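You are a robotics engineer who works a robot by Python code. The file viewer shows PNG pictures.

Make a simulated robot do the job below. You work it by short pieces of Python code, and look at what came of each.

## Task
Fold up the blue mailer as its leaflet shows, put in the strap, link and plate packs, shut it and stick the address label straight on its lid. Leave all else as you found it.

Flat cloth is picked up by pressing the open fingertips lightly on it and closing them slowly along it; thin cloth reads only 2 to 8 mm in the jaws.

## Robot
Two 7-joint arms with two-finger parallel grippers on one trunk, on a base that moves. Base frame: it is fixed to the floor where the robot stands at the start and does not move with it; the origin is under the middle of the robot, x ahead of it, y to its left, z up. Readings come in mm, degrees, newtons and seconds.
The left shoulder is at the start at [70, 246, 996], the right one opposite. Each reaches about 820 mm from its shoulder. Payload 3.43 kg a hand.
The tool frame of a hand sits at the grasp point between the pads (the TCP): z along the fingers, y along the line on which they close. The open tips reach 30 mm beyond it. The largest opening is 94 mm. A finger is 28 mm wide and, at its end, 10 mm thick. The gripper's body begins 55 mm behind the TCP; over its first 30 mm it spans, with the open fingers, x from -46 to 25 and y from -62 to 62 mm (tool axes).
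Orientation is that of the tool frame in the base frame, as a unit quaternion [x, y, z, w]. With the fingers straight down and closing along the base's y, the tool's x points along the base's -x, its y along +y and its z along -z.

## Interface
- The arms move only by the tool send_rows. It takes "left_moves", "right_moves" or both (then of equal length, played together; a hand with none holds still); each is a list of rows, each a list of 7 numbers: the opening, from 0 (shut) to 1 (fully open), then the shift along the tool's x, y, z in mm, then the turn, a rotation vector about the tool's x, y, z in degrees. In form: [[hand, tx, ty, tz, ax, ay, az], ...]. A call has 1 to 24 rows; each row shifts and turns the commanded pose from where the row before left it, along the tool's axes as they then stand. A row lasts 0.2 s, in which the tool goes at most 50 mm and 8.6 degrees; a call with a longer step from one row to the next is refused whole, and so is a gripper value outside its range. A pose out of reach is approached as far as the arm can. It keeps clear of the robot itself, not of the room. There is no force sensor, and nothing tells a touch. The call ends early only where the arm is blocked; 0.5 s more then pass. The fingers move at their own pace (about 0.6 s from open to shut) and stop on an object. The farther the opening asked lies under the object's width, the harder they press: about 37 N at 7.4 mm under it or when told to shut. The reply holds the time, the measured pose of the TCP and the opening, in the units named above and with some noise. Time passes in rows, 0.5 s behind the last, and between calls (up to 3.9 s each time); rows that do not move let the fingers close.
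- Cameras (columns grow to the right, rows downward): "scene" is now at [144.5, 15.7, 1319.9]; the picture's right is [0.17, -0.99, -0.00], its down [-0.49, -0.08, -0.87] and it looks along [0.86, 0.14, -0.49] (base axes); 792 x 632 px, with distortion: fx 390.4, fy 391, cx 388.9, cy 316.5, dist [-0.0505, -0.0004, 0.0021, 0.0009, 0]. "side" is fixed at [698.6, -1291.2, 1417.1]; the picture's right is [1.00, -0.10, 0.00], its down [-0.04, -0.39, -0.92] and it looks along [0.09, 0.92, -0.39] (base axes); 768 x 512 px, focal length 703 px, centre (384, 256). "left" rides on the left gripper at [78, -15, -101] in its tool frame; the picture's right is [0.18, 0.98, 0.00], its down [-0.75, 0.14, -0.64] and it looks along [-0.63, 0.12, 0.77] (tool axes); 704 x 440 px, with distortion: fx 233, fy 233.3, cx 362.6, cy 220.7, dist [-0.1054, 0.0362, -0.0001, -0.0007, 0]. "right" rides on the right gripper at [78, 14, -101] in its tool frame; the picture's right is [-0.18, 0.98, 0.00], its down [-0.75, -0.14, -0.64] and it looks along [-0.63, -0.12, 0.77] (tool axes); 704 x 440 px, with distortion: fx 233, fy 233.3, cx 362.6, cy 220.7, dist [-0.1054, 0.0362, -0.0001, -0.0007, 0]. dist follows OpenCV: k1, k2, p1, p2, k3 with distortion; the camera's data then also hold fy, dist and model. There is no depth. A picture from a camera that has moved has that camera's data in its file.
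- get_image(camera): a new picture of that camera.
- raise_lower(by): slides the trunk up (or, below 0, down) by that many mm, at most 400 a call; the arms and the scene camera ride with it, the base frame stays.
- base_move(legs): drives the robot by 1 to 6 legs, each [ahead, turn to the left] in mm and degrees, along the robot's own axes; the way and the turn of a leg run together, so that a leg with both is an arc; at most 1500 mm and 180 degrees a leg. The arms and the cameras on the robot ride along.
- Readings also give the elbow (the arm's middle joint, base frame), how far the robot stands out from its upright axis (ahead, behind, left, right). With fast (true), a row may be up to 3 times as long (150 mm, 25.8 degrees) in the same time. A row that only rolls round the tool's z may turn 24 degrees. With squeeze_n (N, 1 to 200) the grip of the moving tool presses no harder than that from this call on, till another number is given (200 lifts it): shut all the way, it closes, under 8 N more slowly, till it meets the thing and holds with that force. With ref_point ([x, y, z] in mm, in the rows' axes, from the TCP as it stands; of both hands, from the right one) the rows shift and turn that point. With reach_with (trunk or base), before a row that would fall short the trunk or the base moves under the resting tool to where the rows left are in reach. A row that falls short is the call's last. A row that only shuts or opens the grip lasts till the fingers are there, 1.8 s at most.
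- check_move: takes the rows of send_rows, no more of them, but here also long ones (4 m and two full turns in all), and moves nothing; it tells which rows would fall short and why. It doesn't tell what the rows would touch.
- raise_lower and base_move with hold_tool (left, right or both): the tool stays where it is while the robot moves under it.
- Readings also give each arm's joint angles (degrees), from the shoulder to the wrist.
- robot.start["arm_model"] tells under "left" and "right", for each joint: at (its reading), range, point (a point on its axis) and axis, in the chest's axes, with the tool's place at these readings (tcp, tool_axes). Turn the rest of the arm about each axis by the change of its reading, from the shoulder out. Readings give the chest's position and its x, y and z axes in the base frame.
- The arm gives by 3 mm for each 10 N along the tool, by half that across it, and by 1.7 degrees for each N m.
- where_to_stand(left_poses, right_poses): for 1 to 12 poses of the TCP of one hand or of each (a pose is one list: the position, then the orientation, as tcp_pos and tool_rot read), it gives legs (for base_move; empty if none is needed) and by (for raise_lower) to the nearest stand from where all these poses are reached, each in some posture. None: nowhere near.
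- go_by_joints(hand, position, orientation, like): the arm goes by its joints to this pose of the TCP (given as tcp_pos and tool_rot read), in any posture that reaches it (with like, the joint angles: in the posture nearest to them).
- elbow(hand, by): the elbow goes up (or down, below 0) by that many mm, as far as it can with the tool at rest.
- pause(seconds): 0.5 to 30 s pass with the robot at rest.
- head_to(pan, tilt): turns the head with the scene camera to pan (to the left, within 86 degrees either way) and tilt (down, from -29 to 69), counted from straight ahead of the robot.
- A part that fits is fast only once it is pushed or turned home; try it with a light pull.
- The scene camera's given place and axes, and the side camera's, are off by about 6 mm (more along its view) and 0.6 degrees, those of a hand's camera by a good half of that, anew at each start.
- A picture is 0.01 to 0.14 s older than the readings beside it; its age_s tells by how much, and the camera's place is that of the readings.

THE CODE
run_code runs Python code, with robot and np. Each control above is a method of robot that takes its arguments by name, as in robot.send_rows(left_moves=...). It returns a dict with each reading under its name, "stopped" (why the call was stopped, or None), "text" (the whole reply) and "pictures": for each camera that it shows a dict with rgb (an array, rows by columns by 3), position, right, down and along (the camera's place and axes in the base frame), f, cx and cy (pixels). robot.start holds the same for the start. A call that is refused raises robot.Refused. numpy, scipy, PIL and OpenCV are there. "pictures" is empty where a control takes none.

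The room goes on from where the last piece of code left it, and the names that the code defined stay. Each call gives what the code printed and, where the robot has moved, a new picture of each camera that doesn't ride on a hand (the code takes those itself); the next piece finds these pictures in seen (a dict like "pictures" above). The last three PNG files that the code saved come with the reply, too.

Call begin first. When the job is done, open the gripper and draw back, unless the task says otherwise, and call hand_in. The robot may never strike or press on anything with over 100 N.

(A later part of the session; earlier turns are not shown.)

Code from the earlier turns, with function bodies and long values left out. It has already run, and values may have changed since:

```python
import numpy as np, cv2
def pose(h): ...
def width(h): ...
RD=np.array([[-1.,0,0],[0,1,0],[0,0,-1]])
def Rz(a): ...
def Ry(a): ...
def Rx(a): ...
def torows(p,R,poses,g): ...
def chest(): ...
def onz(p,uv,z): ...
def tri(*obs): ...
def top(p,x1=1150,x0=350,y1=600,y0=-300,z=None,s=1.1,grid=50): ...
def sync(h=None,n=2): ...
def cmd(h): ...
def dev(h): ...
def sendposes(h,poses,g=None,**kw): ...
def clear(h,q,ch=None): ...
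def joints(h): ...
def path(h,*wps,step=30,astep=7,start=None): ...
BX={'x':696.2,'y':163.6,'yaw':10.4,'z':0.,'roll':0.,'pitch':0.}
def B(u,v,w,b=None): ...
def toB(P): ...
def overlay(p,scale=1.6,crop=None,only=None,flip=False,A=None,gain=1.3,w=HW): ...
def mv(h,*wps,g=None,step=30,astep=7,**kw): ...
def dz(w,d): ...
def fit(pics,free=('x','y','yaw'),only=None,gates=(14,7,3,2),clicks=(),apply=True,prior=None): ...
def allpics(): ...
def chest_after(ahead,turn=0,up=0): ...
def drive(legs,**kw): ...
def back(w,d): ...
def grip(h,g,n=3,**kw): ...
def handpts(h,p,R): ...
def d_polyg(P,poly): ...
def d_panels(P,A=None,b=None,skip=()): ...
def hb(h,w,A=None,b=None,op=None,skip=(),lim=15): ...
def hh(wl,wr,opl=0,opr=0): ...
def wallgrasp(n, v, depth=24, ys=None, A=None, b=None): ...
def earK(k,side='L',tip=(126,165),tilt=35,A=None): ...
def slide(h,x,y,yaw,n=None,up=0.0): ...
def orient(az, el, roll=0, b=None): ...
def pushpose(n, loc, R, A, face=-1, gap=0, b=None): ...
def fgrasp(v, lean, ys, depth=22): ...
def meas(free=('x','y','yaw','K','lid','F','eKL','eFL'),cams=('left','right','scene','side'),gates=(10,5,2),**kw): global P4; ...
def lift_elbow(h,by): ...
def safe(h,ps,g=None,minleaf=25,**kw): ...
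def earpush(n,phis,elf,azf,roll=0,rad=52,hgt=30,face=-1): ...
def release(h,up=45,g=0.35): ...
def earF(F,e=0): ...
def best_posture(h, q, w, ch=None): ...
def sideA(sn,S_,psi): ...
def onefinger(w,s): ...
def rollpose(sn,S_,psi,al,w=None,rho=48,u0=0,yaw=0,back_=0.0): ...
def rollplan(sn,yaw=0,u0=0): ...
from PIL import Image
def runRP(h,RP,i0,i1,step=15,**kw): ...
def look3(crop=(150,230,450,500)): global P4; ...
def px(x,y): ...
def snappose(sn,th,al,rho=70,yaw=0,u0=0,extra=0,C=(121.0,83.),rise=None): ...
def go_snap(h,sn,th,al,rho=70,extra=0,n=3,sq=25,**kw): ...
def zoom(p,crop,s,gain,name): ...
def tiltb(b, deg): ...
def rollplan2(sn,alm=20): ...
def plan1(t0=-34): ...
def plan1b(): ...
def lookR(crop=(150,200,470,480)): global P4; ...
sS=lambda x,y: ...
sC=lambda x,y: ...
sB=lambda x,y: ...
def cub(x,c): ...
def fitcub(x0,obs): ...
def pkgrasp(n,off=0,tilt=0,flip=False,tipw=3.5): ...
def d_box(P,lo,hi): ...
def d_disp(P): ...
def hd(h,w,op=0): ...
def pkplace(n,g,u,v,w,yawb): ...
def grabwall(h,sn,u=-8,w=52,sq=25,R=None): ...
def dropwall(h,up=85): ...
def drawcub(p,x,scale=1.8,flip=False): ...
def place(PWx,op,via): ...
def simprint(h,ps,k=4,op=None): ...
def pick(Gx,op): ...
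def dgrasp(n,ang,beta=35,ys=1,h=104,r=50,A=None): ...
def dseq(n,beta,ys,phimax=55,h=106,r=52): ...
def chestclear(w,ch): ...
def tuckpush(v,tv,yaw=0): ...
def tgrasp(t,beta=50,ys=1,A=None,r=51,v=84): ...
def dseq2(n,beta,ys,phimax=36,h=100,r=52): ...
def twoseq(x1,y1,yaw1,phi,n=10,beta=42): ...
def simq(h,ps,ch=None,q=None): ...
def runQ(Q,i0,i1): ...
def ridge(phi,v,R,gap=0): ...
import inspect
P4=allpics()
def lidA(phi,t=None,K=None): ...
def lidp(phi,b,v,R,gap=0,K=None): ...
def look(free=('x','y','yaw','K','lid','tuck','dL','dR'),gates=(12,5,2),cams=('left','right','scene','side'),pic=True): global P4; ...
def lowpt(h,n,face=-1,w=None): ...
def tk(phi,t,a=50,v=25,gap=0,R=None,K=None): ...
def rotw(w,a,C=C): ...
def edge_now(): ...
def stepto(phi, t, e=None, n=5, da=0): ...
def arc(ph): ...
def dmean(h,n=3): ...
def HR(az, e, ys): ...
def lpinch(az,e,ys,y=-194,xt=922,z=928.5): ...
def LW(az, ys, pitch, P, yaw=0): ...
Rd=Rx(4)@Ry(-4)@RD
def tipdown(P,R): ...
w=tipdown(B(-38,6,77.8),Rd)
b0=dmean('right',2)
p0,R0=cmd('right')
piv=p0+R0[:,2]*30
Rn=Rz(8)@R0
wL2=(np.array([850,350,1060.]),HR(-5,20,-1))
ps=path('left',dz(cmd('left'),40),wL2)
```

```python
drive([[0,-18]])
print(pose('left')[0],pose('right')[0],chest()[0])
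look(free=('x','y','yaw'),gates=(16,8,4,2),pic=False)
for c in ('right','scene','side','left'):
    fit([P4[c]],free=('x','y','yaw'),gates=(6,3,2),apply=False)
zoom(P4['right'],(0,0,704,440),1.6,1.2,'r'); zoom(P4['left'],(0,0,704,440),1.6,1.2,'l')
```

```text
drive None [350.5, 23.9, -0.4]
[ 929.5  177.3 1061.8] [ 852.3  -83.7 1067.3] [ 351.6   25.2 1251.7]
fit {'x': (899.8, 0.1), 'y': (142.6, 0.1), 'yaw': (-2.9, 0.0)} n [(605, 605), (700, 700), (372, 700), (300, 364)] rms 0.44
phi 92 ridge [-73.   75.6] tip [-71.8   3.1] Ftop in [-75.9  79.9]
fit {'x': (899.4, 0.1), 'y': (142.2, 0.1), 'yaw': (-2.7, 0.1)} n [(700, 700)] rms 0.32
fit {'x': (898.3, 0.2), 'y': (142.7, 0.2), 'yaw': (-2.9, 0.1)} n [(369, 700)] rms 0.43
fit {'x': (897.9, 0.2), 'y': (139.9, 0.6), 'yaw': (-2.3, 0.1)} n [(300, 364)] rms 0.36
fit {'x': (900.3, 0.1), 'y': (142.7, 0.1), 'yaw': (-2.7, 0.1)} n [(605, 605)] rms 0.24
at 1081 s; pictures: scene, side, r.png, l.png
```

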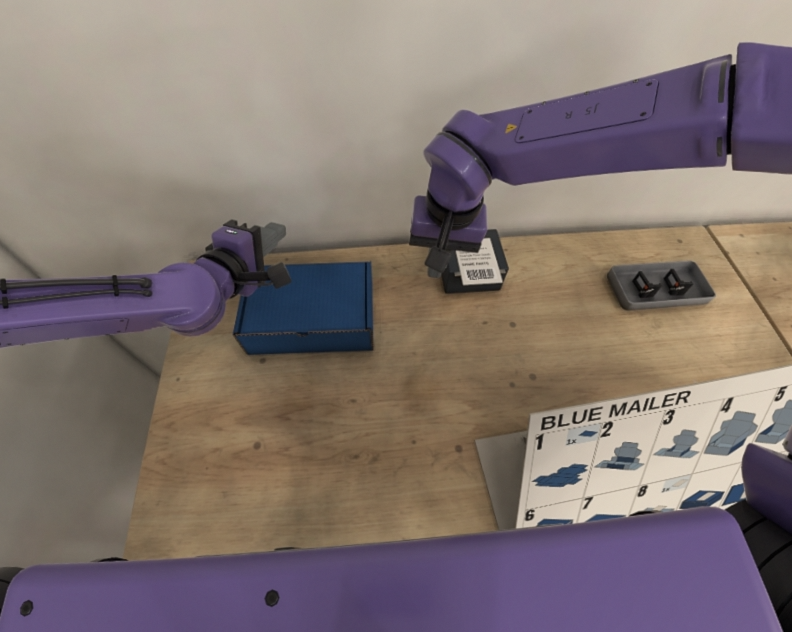

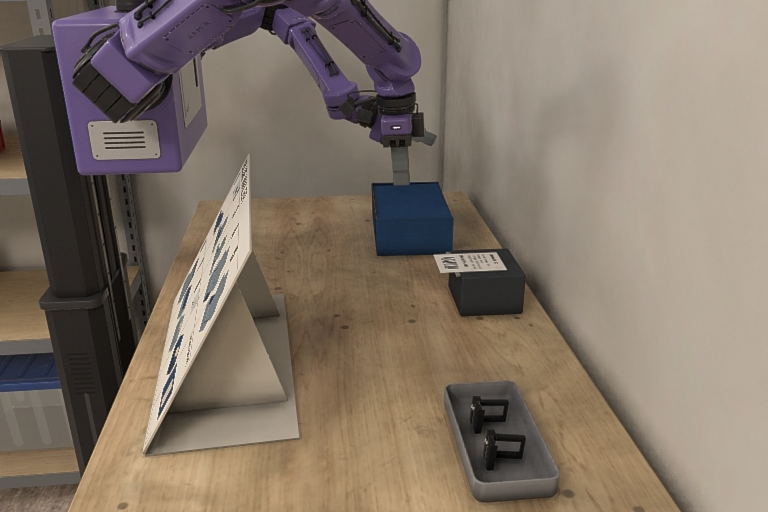

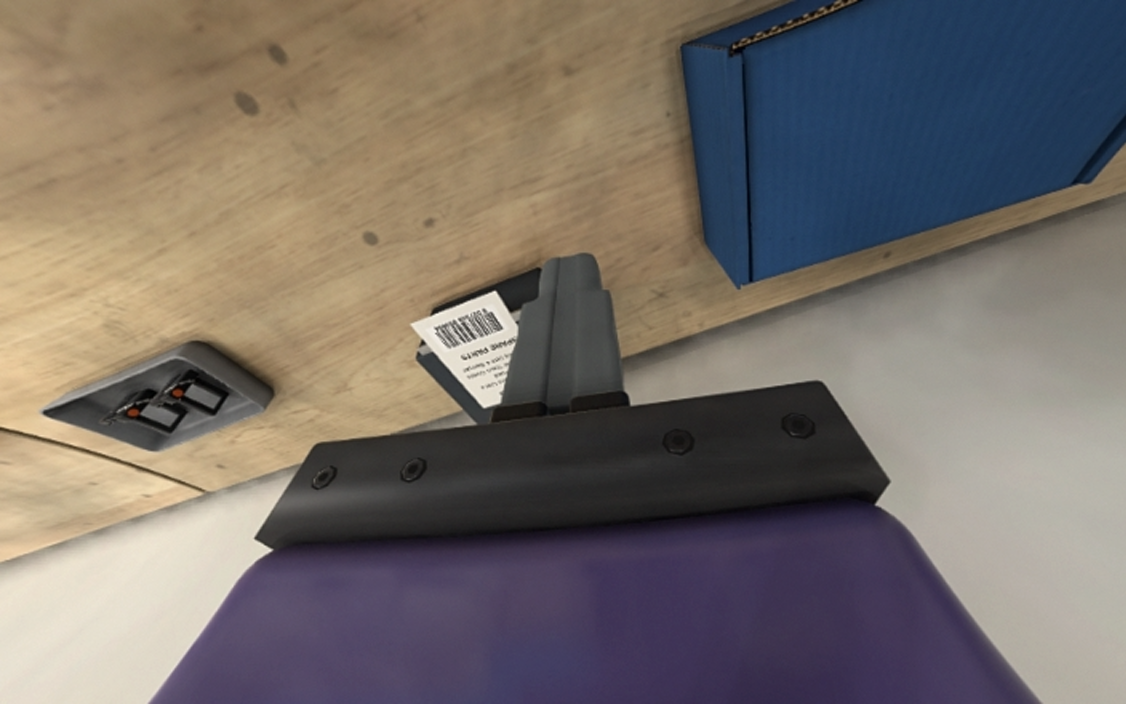

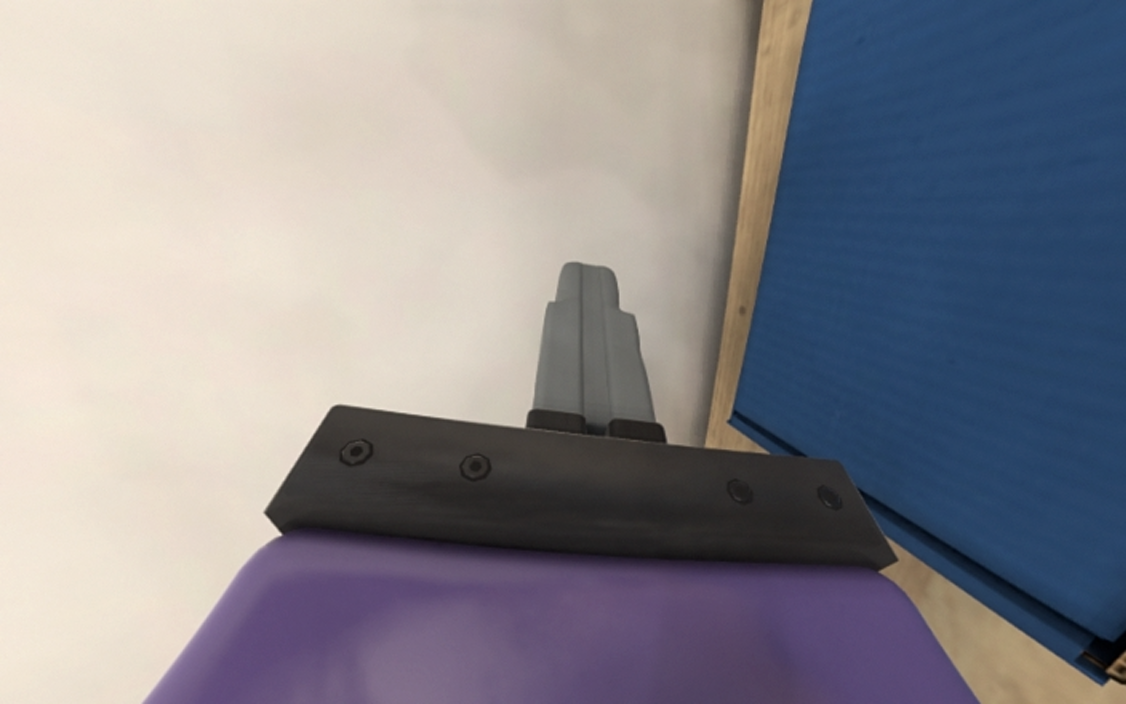

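```python
wR=(np.array([965,-290,1060.]),Rx(15)@Ry(-12)@RD)
ps=path('right',(np.array([900,-200,1090.]),None),wR); print(simq('right',ps)); safe('right',ps); sync('right')
P4=allpics()
LC=np.array([(902.4,-155.6,928.5),(901.8,-232.3,928.5),(1015.3,-233.7,928.5),(1017.2,-155.3,928.5)])
ims=[top(P4[c],x1=1060,x0=880,y1=-110,y0=-280,z=928.5,s=3.2,grid=20) for c in('right','scene','side')]
for im in ims:
    for P in LC: cv2.circle(im,(int(round((-110-P[1])*3.2)),int(round((1060-P[0])*3.2))),3,(255,0,0),1)
Image.fromarray(np.hstack(ims)).save('t.png'); zoom(P4['right'],(0,0,704,440),1.6,1.2,'r')
```

```text
(np.float64(30.6), 1, [117, 53, 50, 84, 96, 65, -171], {})
REFUSE right 30.6 [ 117.   53.   50.   84.   96.   65. -171.] {'leaf': 111, 'shelf': 567, 'wallL': 835, 'wallB': 105, 'table': 250, 'disp': 188}
Traceback (most recent call last):
  File "code213", line 2, in <module>
    ps=path('right',(np.array([900,-200,1090.]),None),wR); print(simq('right',ps)); safe('right',ps); sync('right')
                                                                                    ~~~~^^^^^^^^^^^^
  File "code86", line 10, in safe
    print('REFUSE',h,round(e,1),np.round(q),w); raise RuntimeError('unsafe')
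                                                ^^^^^^^^^^^^^^^^^^^^^^^^^^^^
RuntimeError: unsafe
at 1081 s; pictures: none, as the robot has not moved
```

```python
for yw in (-15,-30,-45,-60):
    wR=(np.array([965,-290,1060.]),Rx(12)@Ry(-10)@Rz(yw)@RD)
    ps=path('right',(np.array([900,-200,1090.]),Rz(-20)@RD),wR); print(yw,simq('right',ps))
```

```text
-15 (np.float64(0.0), 4, [122, 43, 38, 78, 112, 65, -168], {})
-30 (np.float64(0.0), 19, [122, 42, 37, 78, 113, 65, -153], {})
-45 (np.float64(0.0), 24, [123, 42, 36, 78, 115, 64, -138], {})
-60 (np.float64(0.0), 24, [123, 41, 34, 78, 116, 64, -124], {})
at 1081 s; pictures: none, as the robot has not moved
```

```python
wR=(np.array([985,-285,1060.]),Rx(12)@Ry(-10)@Rz(-40)@RD)
ps=path('right',(np.array([900,-200,1090.]),Rz(-20)@RD),wR); print(simq('right',ps)); safe('right',ps); sync('right')
P4=allpics()
LC=np.array([(902.4,-155.6,928.5),(901.8,-232.3,928.5),(1015.3,-233.7,928.5),(1017.2,-155.3,928.5)])
def labtop(z=928.5,cams=('right','scene','side')):
    ims=[top(P4[c],x1=1060,x0=880,y1=-110,y0=-280,z=z,s=3.0,grid=20) for c in cams]
    for im in ims:
        for P in LC: cv2.circle(im,(int(round((-110-P[1])*3.0)),int(round((1060-P[0])*3.0))),3,(255,0,0),1)
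    Image.fromarray(np.hstack(ims)).save('t.png')
labtop(); zoom(P4['right'],(0,0,704,440),1.6,1.2,'r')
```

```text
(np.float64(0.0), 24, [119, 38, 38, 72, 116, 66, -146], {})
at 1085 s; pictures: scene, side, t.png, r.png
```

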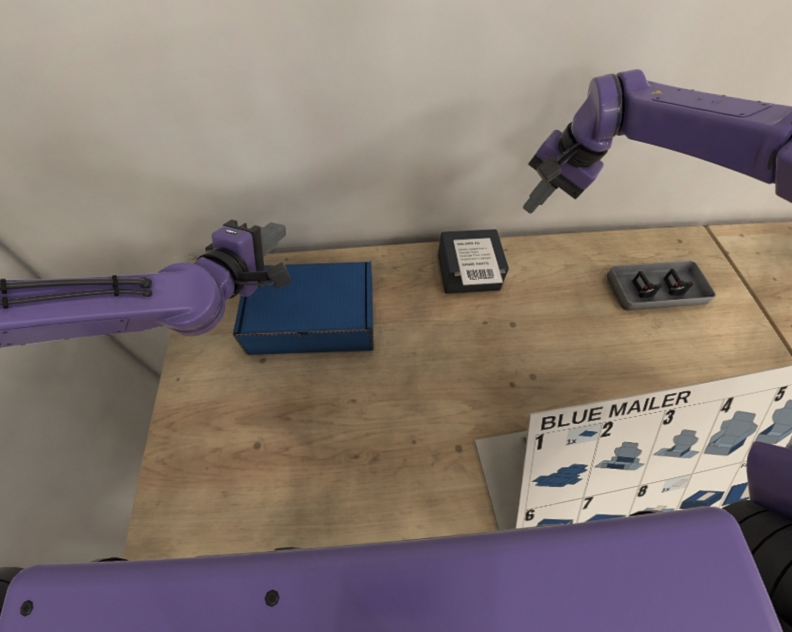

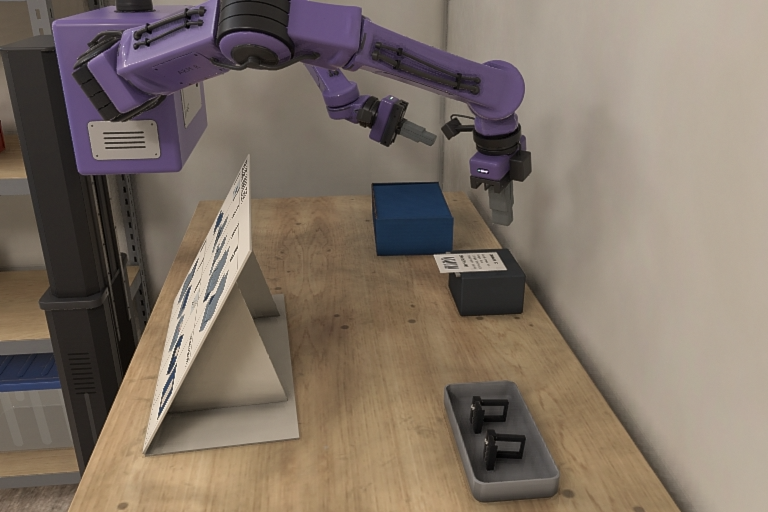

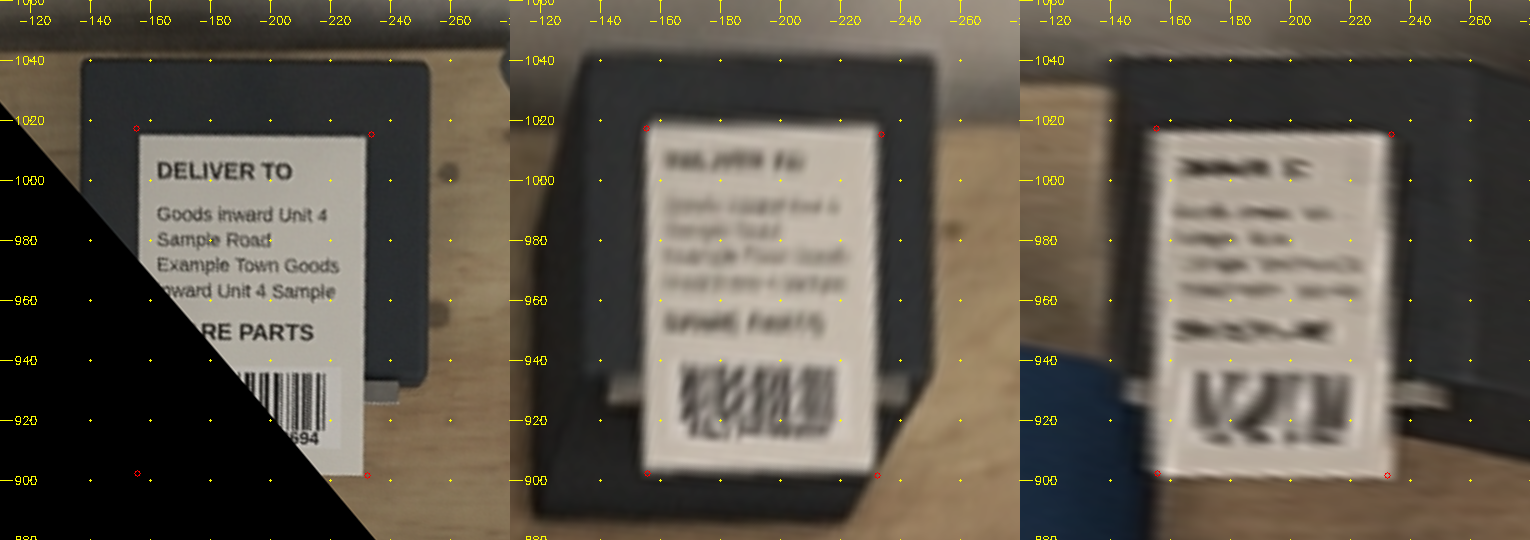

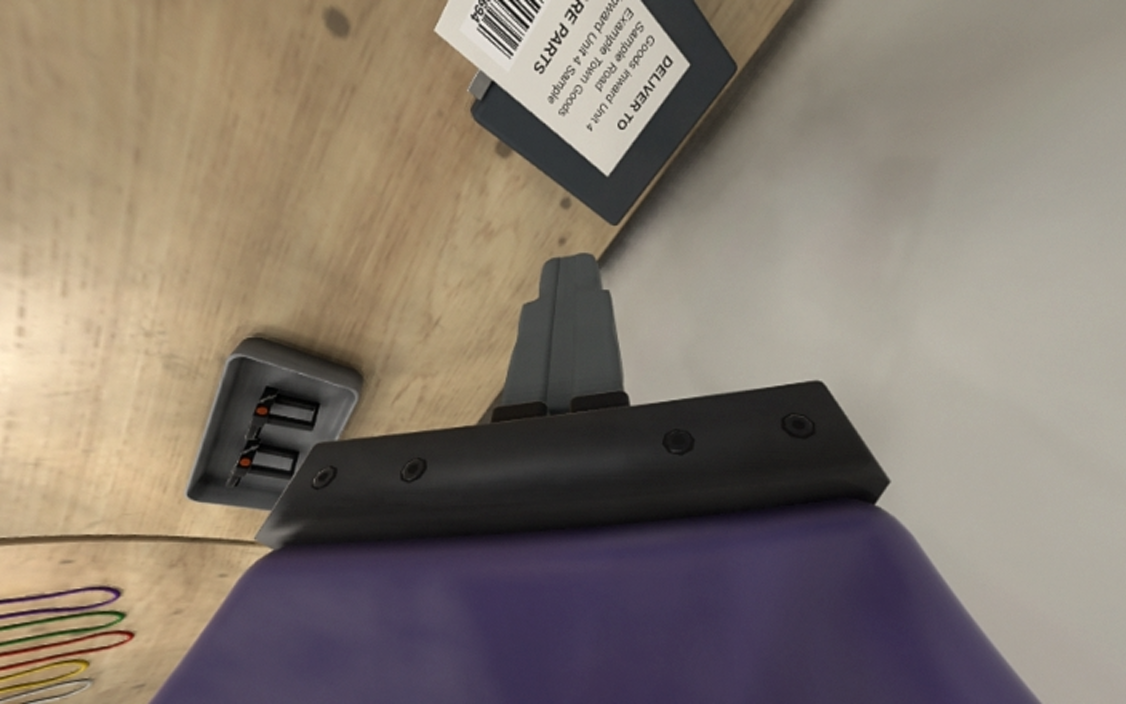

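```python
wR=(np.array([955,-280,1070.]),Rx(20)@Ry(-2)@Rz(-32)@RD)
ps=path('right',wR); print(simq('right',ps)); safe('right',ps)
AZ=-35
g=LW(AZ,-1,0,[902,-193.7,928.5]); pre=back(g,40)
wa=(np.array([850,20,1060.]),HR(-30,15,-1))
ps=path('left',wa,dz(pre,70),pre,g,step=35); simprint('left',ps,k=3,op=24)
print([hh(w,wR) for w in ps[::4]],hh(LW(AZ,-1,35,[930,-194,1000]),wR))
rows=torows if False else None
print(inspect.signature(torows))
```

```text
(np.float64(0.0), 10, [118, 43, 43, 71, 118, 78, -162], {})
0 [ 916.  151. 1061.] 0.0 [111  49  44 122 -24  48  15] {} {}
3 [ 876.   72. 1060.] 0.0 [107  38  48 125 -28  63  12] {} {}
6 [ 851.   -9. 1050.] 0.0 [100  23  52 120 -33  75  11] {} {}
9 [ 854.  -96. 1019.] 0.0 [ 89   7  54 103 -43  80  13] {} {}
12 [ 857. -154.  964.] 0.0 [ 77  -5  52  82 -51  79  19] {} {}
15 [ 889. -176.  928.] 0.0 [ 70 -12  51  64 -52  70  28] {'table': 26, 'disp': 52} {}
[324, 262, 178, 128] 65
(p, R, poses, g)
at 1086 s; pictures: scene, side
```

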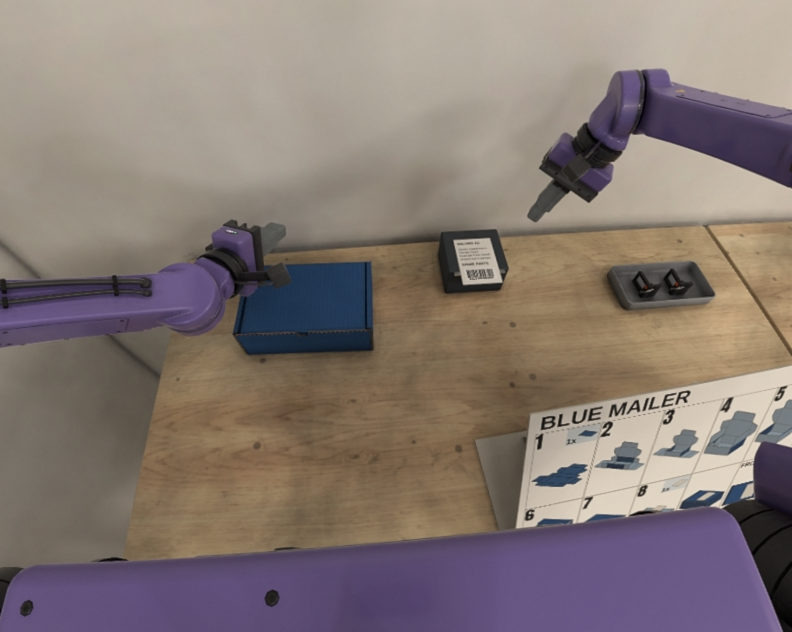

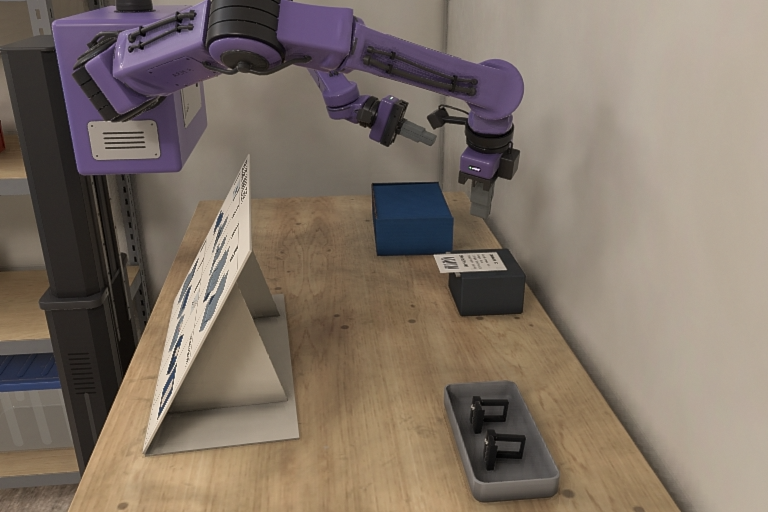

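```python
mv('left',wa,step=35)
mv('left',dz(pre,70),g=0.27,step=30)
print(joints('left'),clear('left',joints('left')))
sync('left')
mv('left',dz(pre,20),pre,step=15)
print(dmean('left',2),dev('left')[1],width('left'),clear('left',joints('left')))
P4=allpics()
zoom(P4['left'],(0,0,704,440),1.6,1.2,'l'); zoom(P4['right'],(0,0,704,440),1.6,1.2,'r'); zoom(P4['side'],(340,200,540,330),5,1.3,'sd')
```

```text
[ 82.4  -3.5  53.9  87.9 -47.7  79.6  16.6] {'leaf': 77, 'shelf': 226, 'wallL': 447, 'wallB': 263, 'table': 97, 'disp': 92}
[-0.7 -1.1 -0.8] [0.  0.  0.1] 24.8 {'leaf': 62, 'shelf': 227, 'wallL': 447, 'wallB': 268, 'table': 26, 'disp': 91}
at 1093 s; pictures: scene, side, l.png, r.png, sd.png
```

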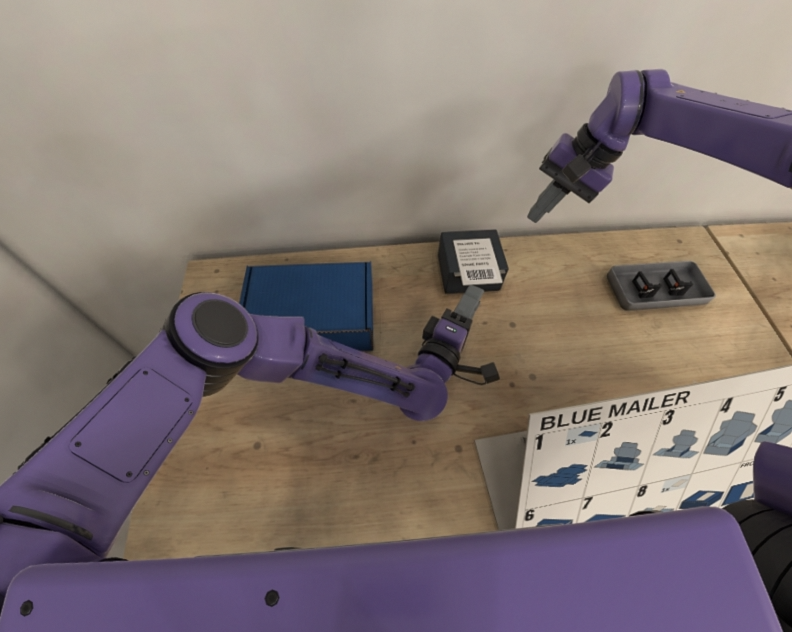

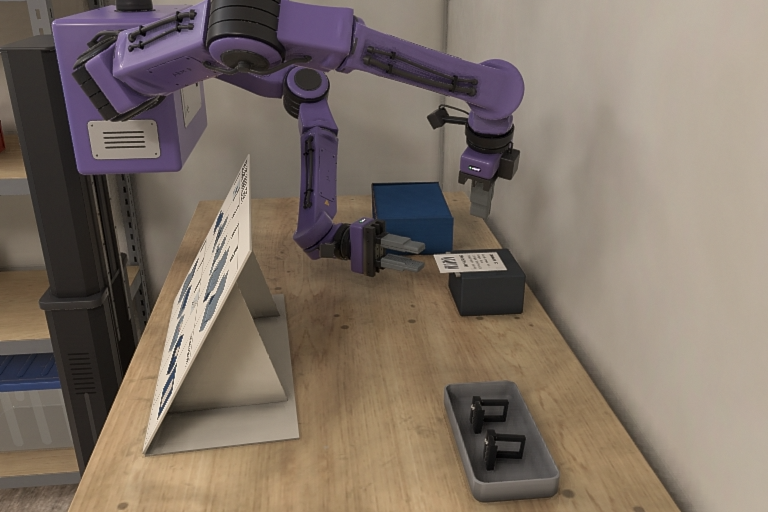

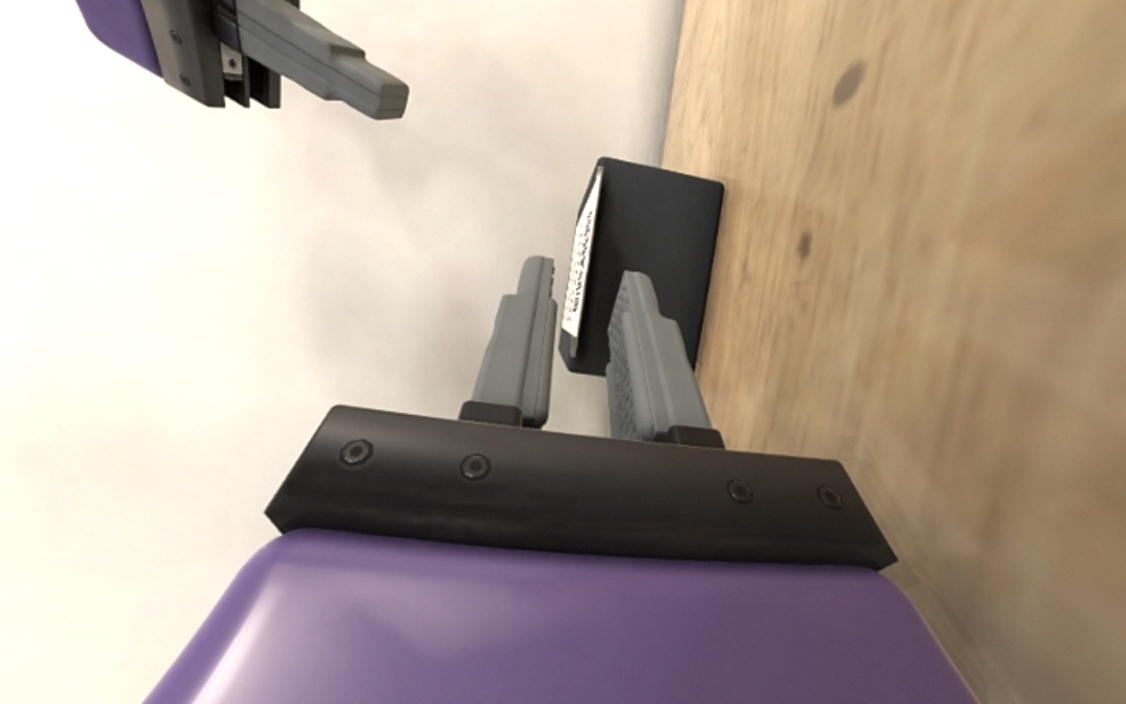

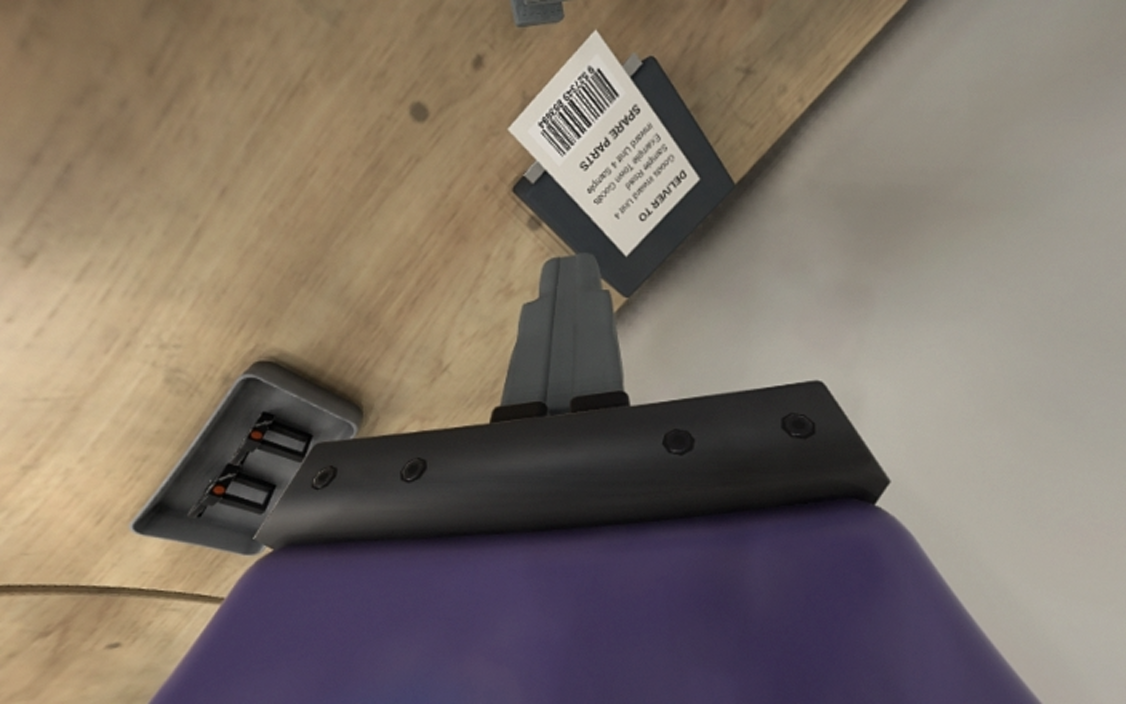

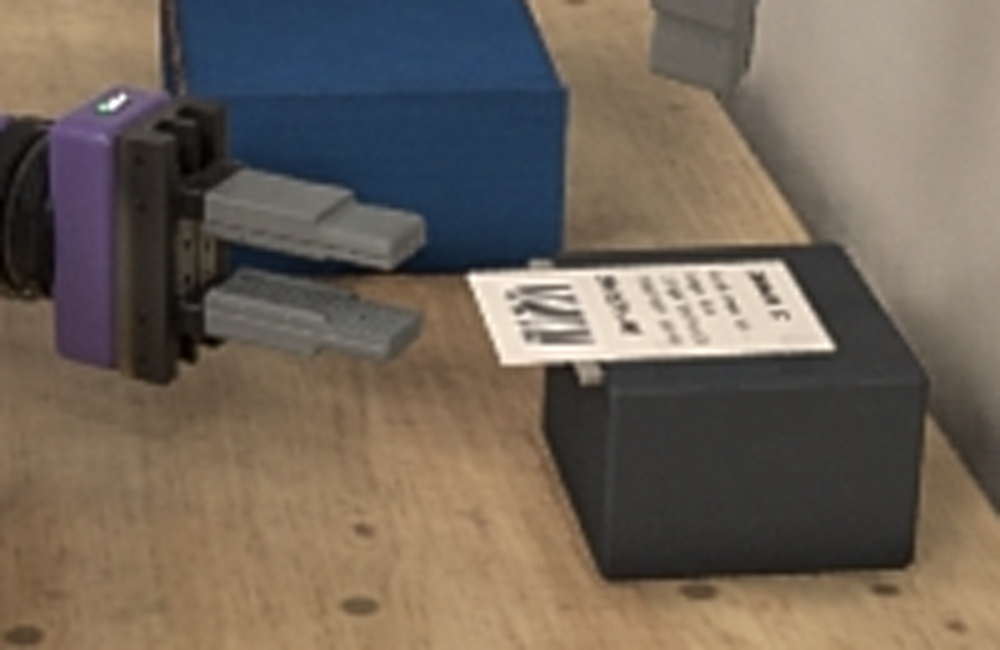

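```python
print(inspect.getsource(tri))
zoom(P4['left'],(330,90,400,240),7,1.0,'l')
s=lambda x,y:((x+.5)/1.6-.5,(y+.5)/1.6-.5)
print(tri([(P4['left'],s(576,337)),(P4['right'],s(596,31))]))
print(tri([(P4['left'],s(604,168)),(P4['right'],s(509,129))]))
print([np.round(onz(P4['right'],s(*c),928.5),1) for c in ((596,31),(509,129),(627,256),(699,173))])
```

```text
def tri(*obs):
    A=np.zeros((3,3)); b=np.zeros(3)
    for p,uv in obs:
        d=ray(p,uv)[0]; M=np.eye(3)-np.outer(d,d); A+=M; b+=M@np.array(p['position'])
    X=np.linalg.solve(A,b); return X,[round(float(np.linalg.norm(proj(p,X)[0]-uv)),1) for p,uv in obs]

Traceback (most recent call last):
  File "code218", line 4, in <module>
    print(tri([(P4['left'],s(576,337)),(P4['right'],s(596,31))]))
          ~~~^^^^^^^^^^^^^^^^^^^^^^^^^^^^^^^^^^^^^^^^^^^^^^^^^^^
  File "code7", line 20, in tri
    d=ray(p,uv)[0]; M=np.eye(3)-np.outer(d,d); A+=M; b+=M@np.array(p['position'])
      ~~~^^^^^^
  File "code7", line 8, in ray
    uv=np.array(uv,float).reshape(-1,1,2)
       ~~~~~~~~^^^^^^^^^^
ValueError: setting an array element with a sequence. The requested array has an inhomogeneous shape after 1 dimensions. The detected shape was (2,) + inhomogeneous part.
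at 1093 s; pictures: l.png
```

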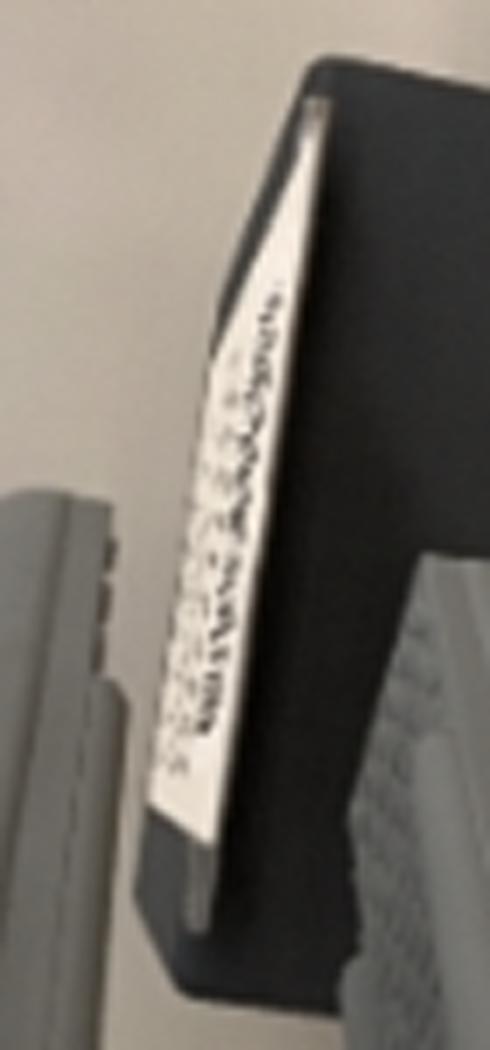

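```python
s7=lambda x,y:(330+(x+.5)/7-.5,90+(y+.5)/7-.5)
print(tri((P4['left'],s7(214,848)),(P4['right'],s(596,31))))
print(tri((P4['left'],s7(316,122)),(P4['right'],s(509,129))))
print(tri((P4['left'],s7(148,803)),(P4['right'],s(699,173))))
print([np.round(onz(P4['right'],s(*c),928.5),1) for c in ((596,31),(509,129),(627,256),(699,173))])
print(pose('left')[0],cmd('left')[0])
```

```text
(array([ 905.1, -155.3,  926.1]), [0.7, 0.7])
(array([ 904.1, -231.2,  927.2]), [0.3, 0.2])
(array([1014.2, -155.7,  927.5]), [0.5, 0.5])
[array([ 905. , -156.9,  928.5]), array([ 904.1, -231.2,  928.5]), array([1017.1, -232.4,  928.5]), array([1013.9, -155.6,  928.5])]
[ 855.9 -154.6  927.7] [ 856.6 -153.5  928.5]
at 1093 s; pictures: none, as the robot has not moved
```

```python
g=LW(AZ,-1,0,[903.5,-193.2,927.8])
mv('left',back(g,20),g,step=6)
print(dmean('left',2))
P4=allpics()
im=top(P4['right'],x1=1030,x0=860,y1=-120,y0=-270,z=927.5,s=4,grid=10).copy()
p,R=pose('left')
for sg,col in((1,(255,0,0)),):
    for c in [(-14,30),(14,30),(14,0),(-14,0)]:
        P=p+R@[c[0],0,c[1]]; cv2.circle(im,(int((-120-P[1])*4),int((1030-P[0])*4)),3,col,1); print(np.round(P,1))
Image.fromarray(im).save('t.png')
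zoom(P4['left'],(230,60,500,300),3.5,1.1,'l'); zoom(P4['side'],(380,220,500,310),8,1.3,'sd')
```

```text
[-3.1  0.  -0.4]
[ 920.4 -181.6  927.4]
[ 904.4 -204.6  927.4]
[ 879.8 -187.4  927.4]
[ 895.8 -164.4  927.4]
at 1096 s; pictures: scene, side, t.png, l.png, sd.png
```

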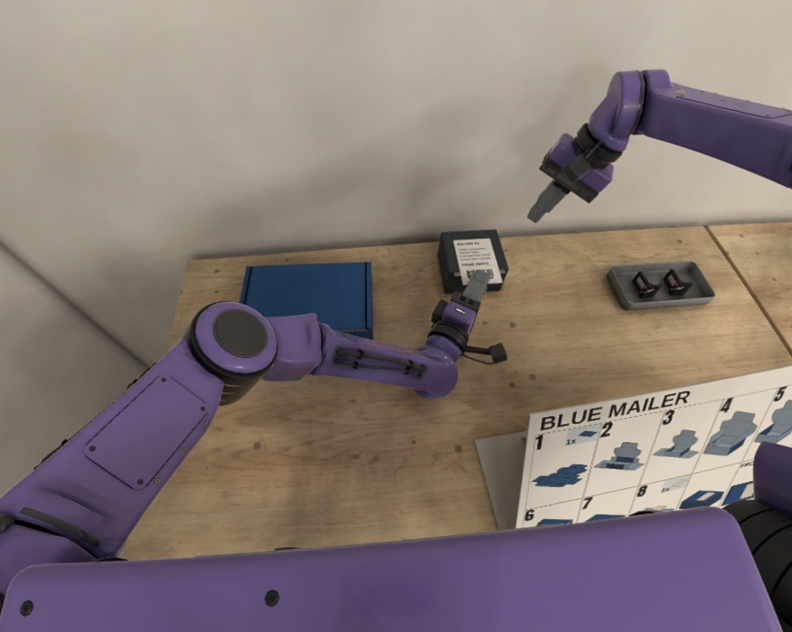

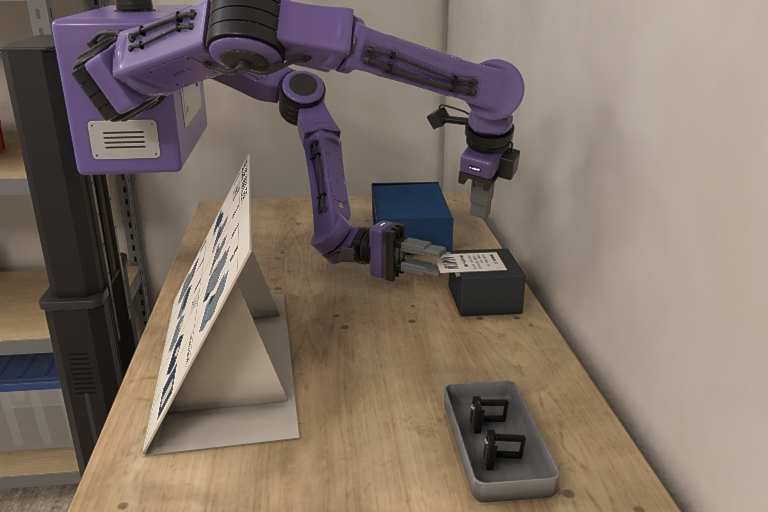

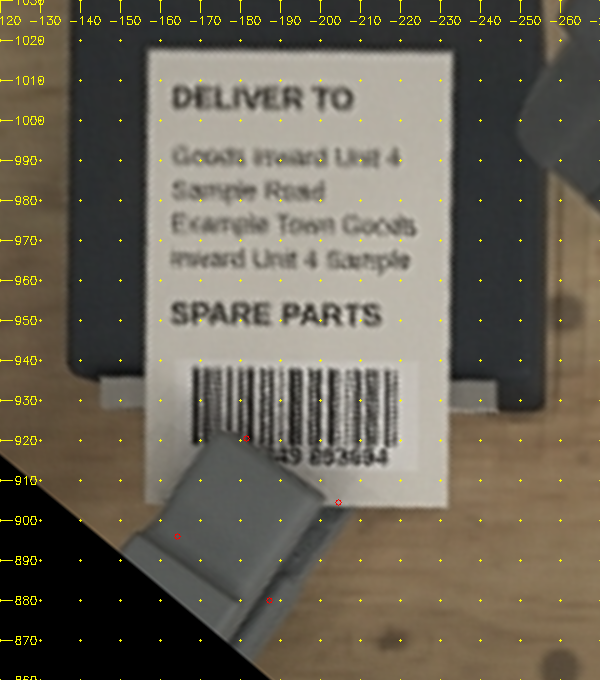

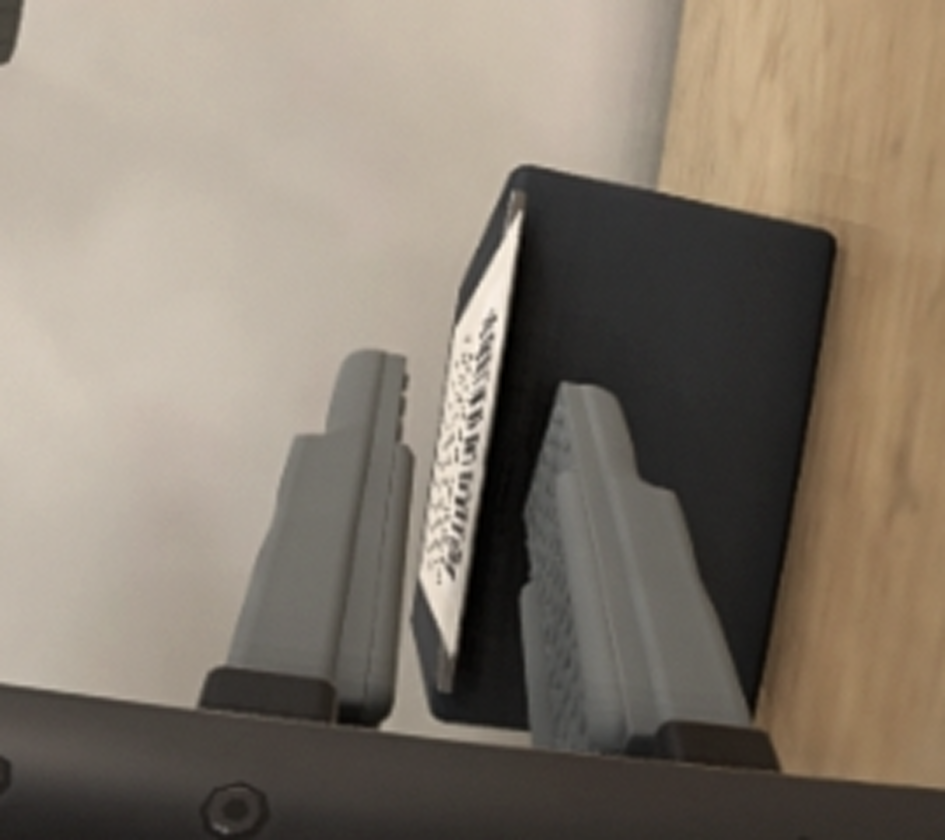

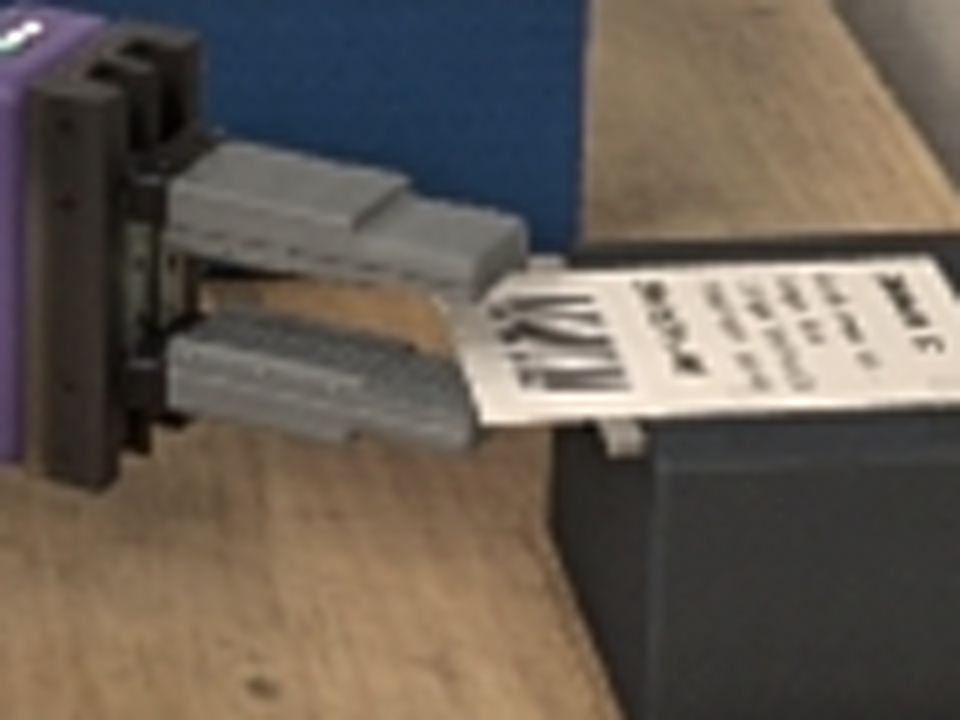

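```python
p,R=cmd('left'); mv('left',(p+[3.5,-8,0],R),step=4)
print(pose('left')[0]+pose('left')[1]@[-14,0,30])
print(grip('left',[.2,.14,.09,.05,.02,0,0,0],n=8))
print(dmean('left',2),width('left'))
P4=allpics()
def labpics():
    zoom(P4['left'],(200,30,530,330),2.8,1.1,'l'); zoom(P4['side'],(370,170,540,320),6,1.3,'sd'); zoom(P4['right'],(200,0,560,260),2.8,1.2,'r')
labpics()
GL0=pose('left')
```

```text
[ 925.  -192.2  926.7]
0.0
[-2.  -1.4 -0.7] 0.0
at 1101 s; pictures: scene, side, l.png, sd.png, r.png
```

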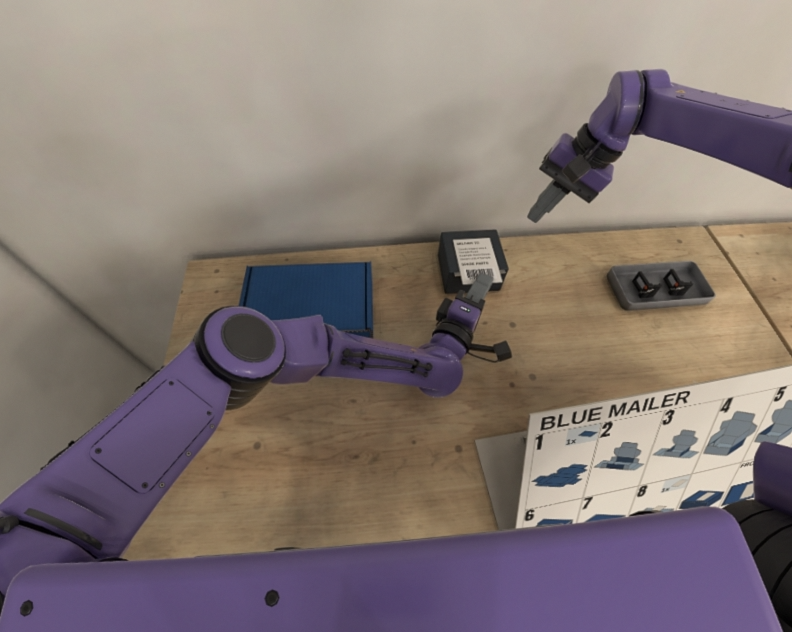

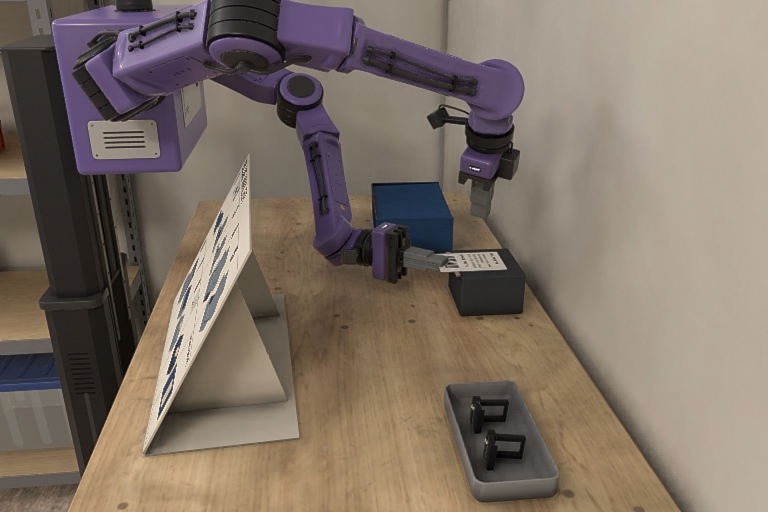

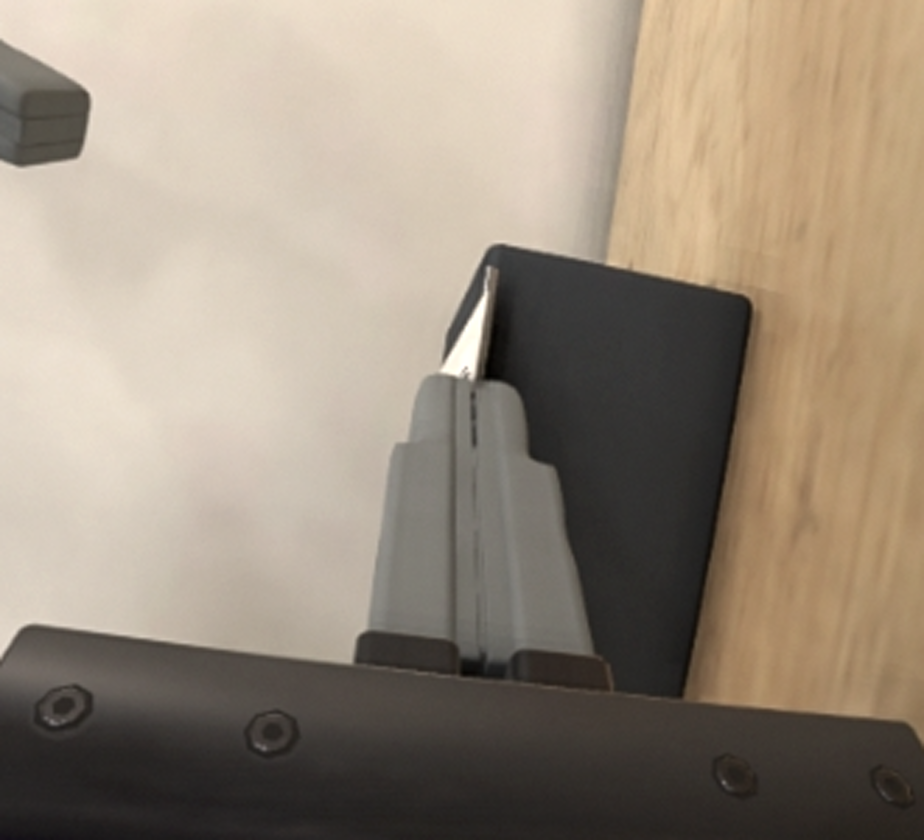

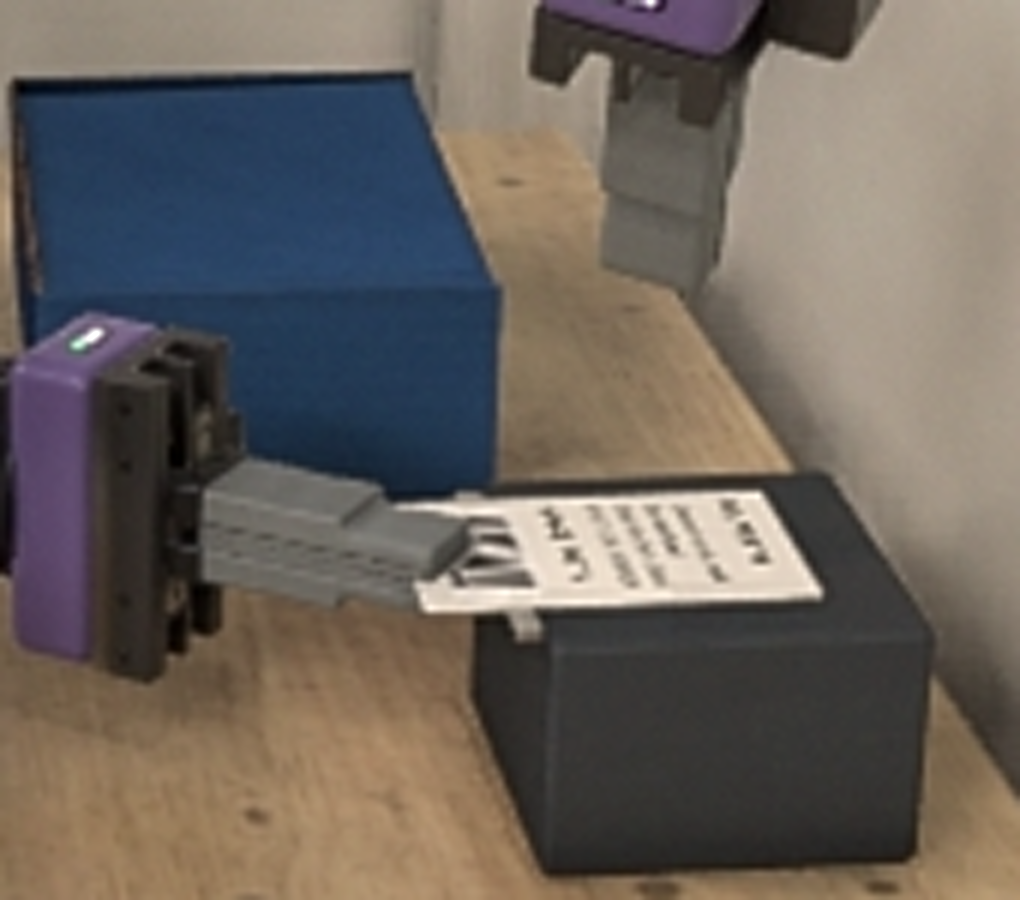

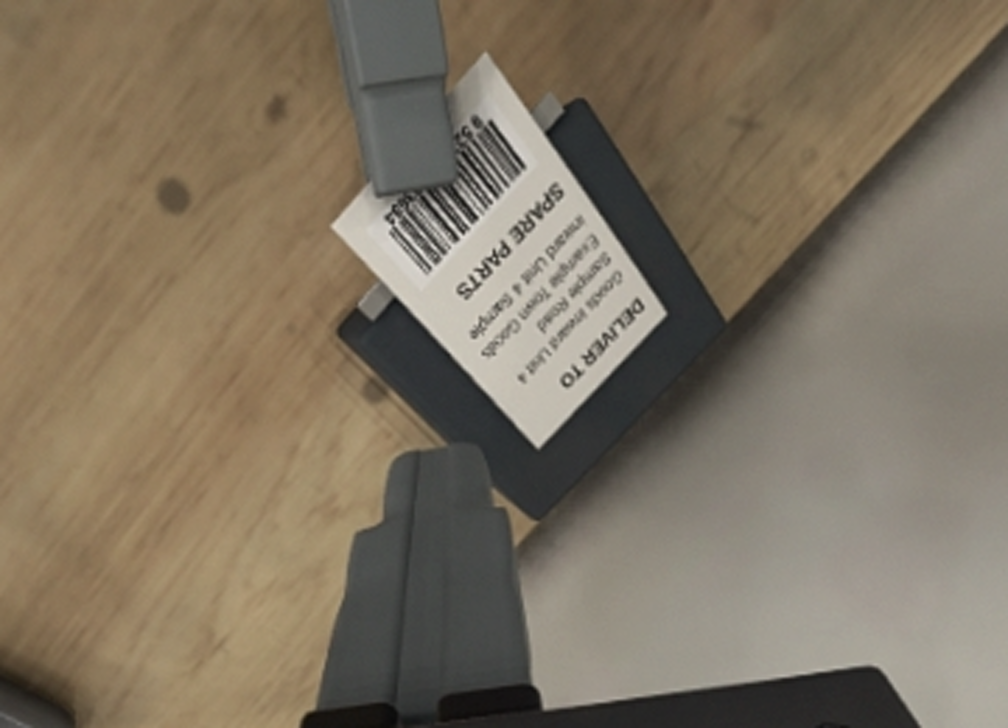

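```python
GC0=cmd('left')
def peel(xp,th): 
    C=np.array([xp,0,927.5]); Q=Ry(th); return (Q@(GC0[0]-C)+C,Q@GC0[1])
ps=[peel(*a) for a in ((935,3),(942,6),(950,9),(958,11),(965,12))]
print(simq('left',ps)); safe('left',ps,g=0)
print(dmean('left',2),width('left'))
P4=allpics(); labpics()
```

```text
(np.float64(0.1), 10, [76, -10, 55, 70, -36, 60, 28], {'table': 32, 'disp': 43})
[-4.1 -1.9  2.1] 0.0
at 1103 s; pictures: scene, side, l.png, sd.png, r.png
```

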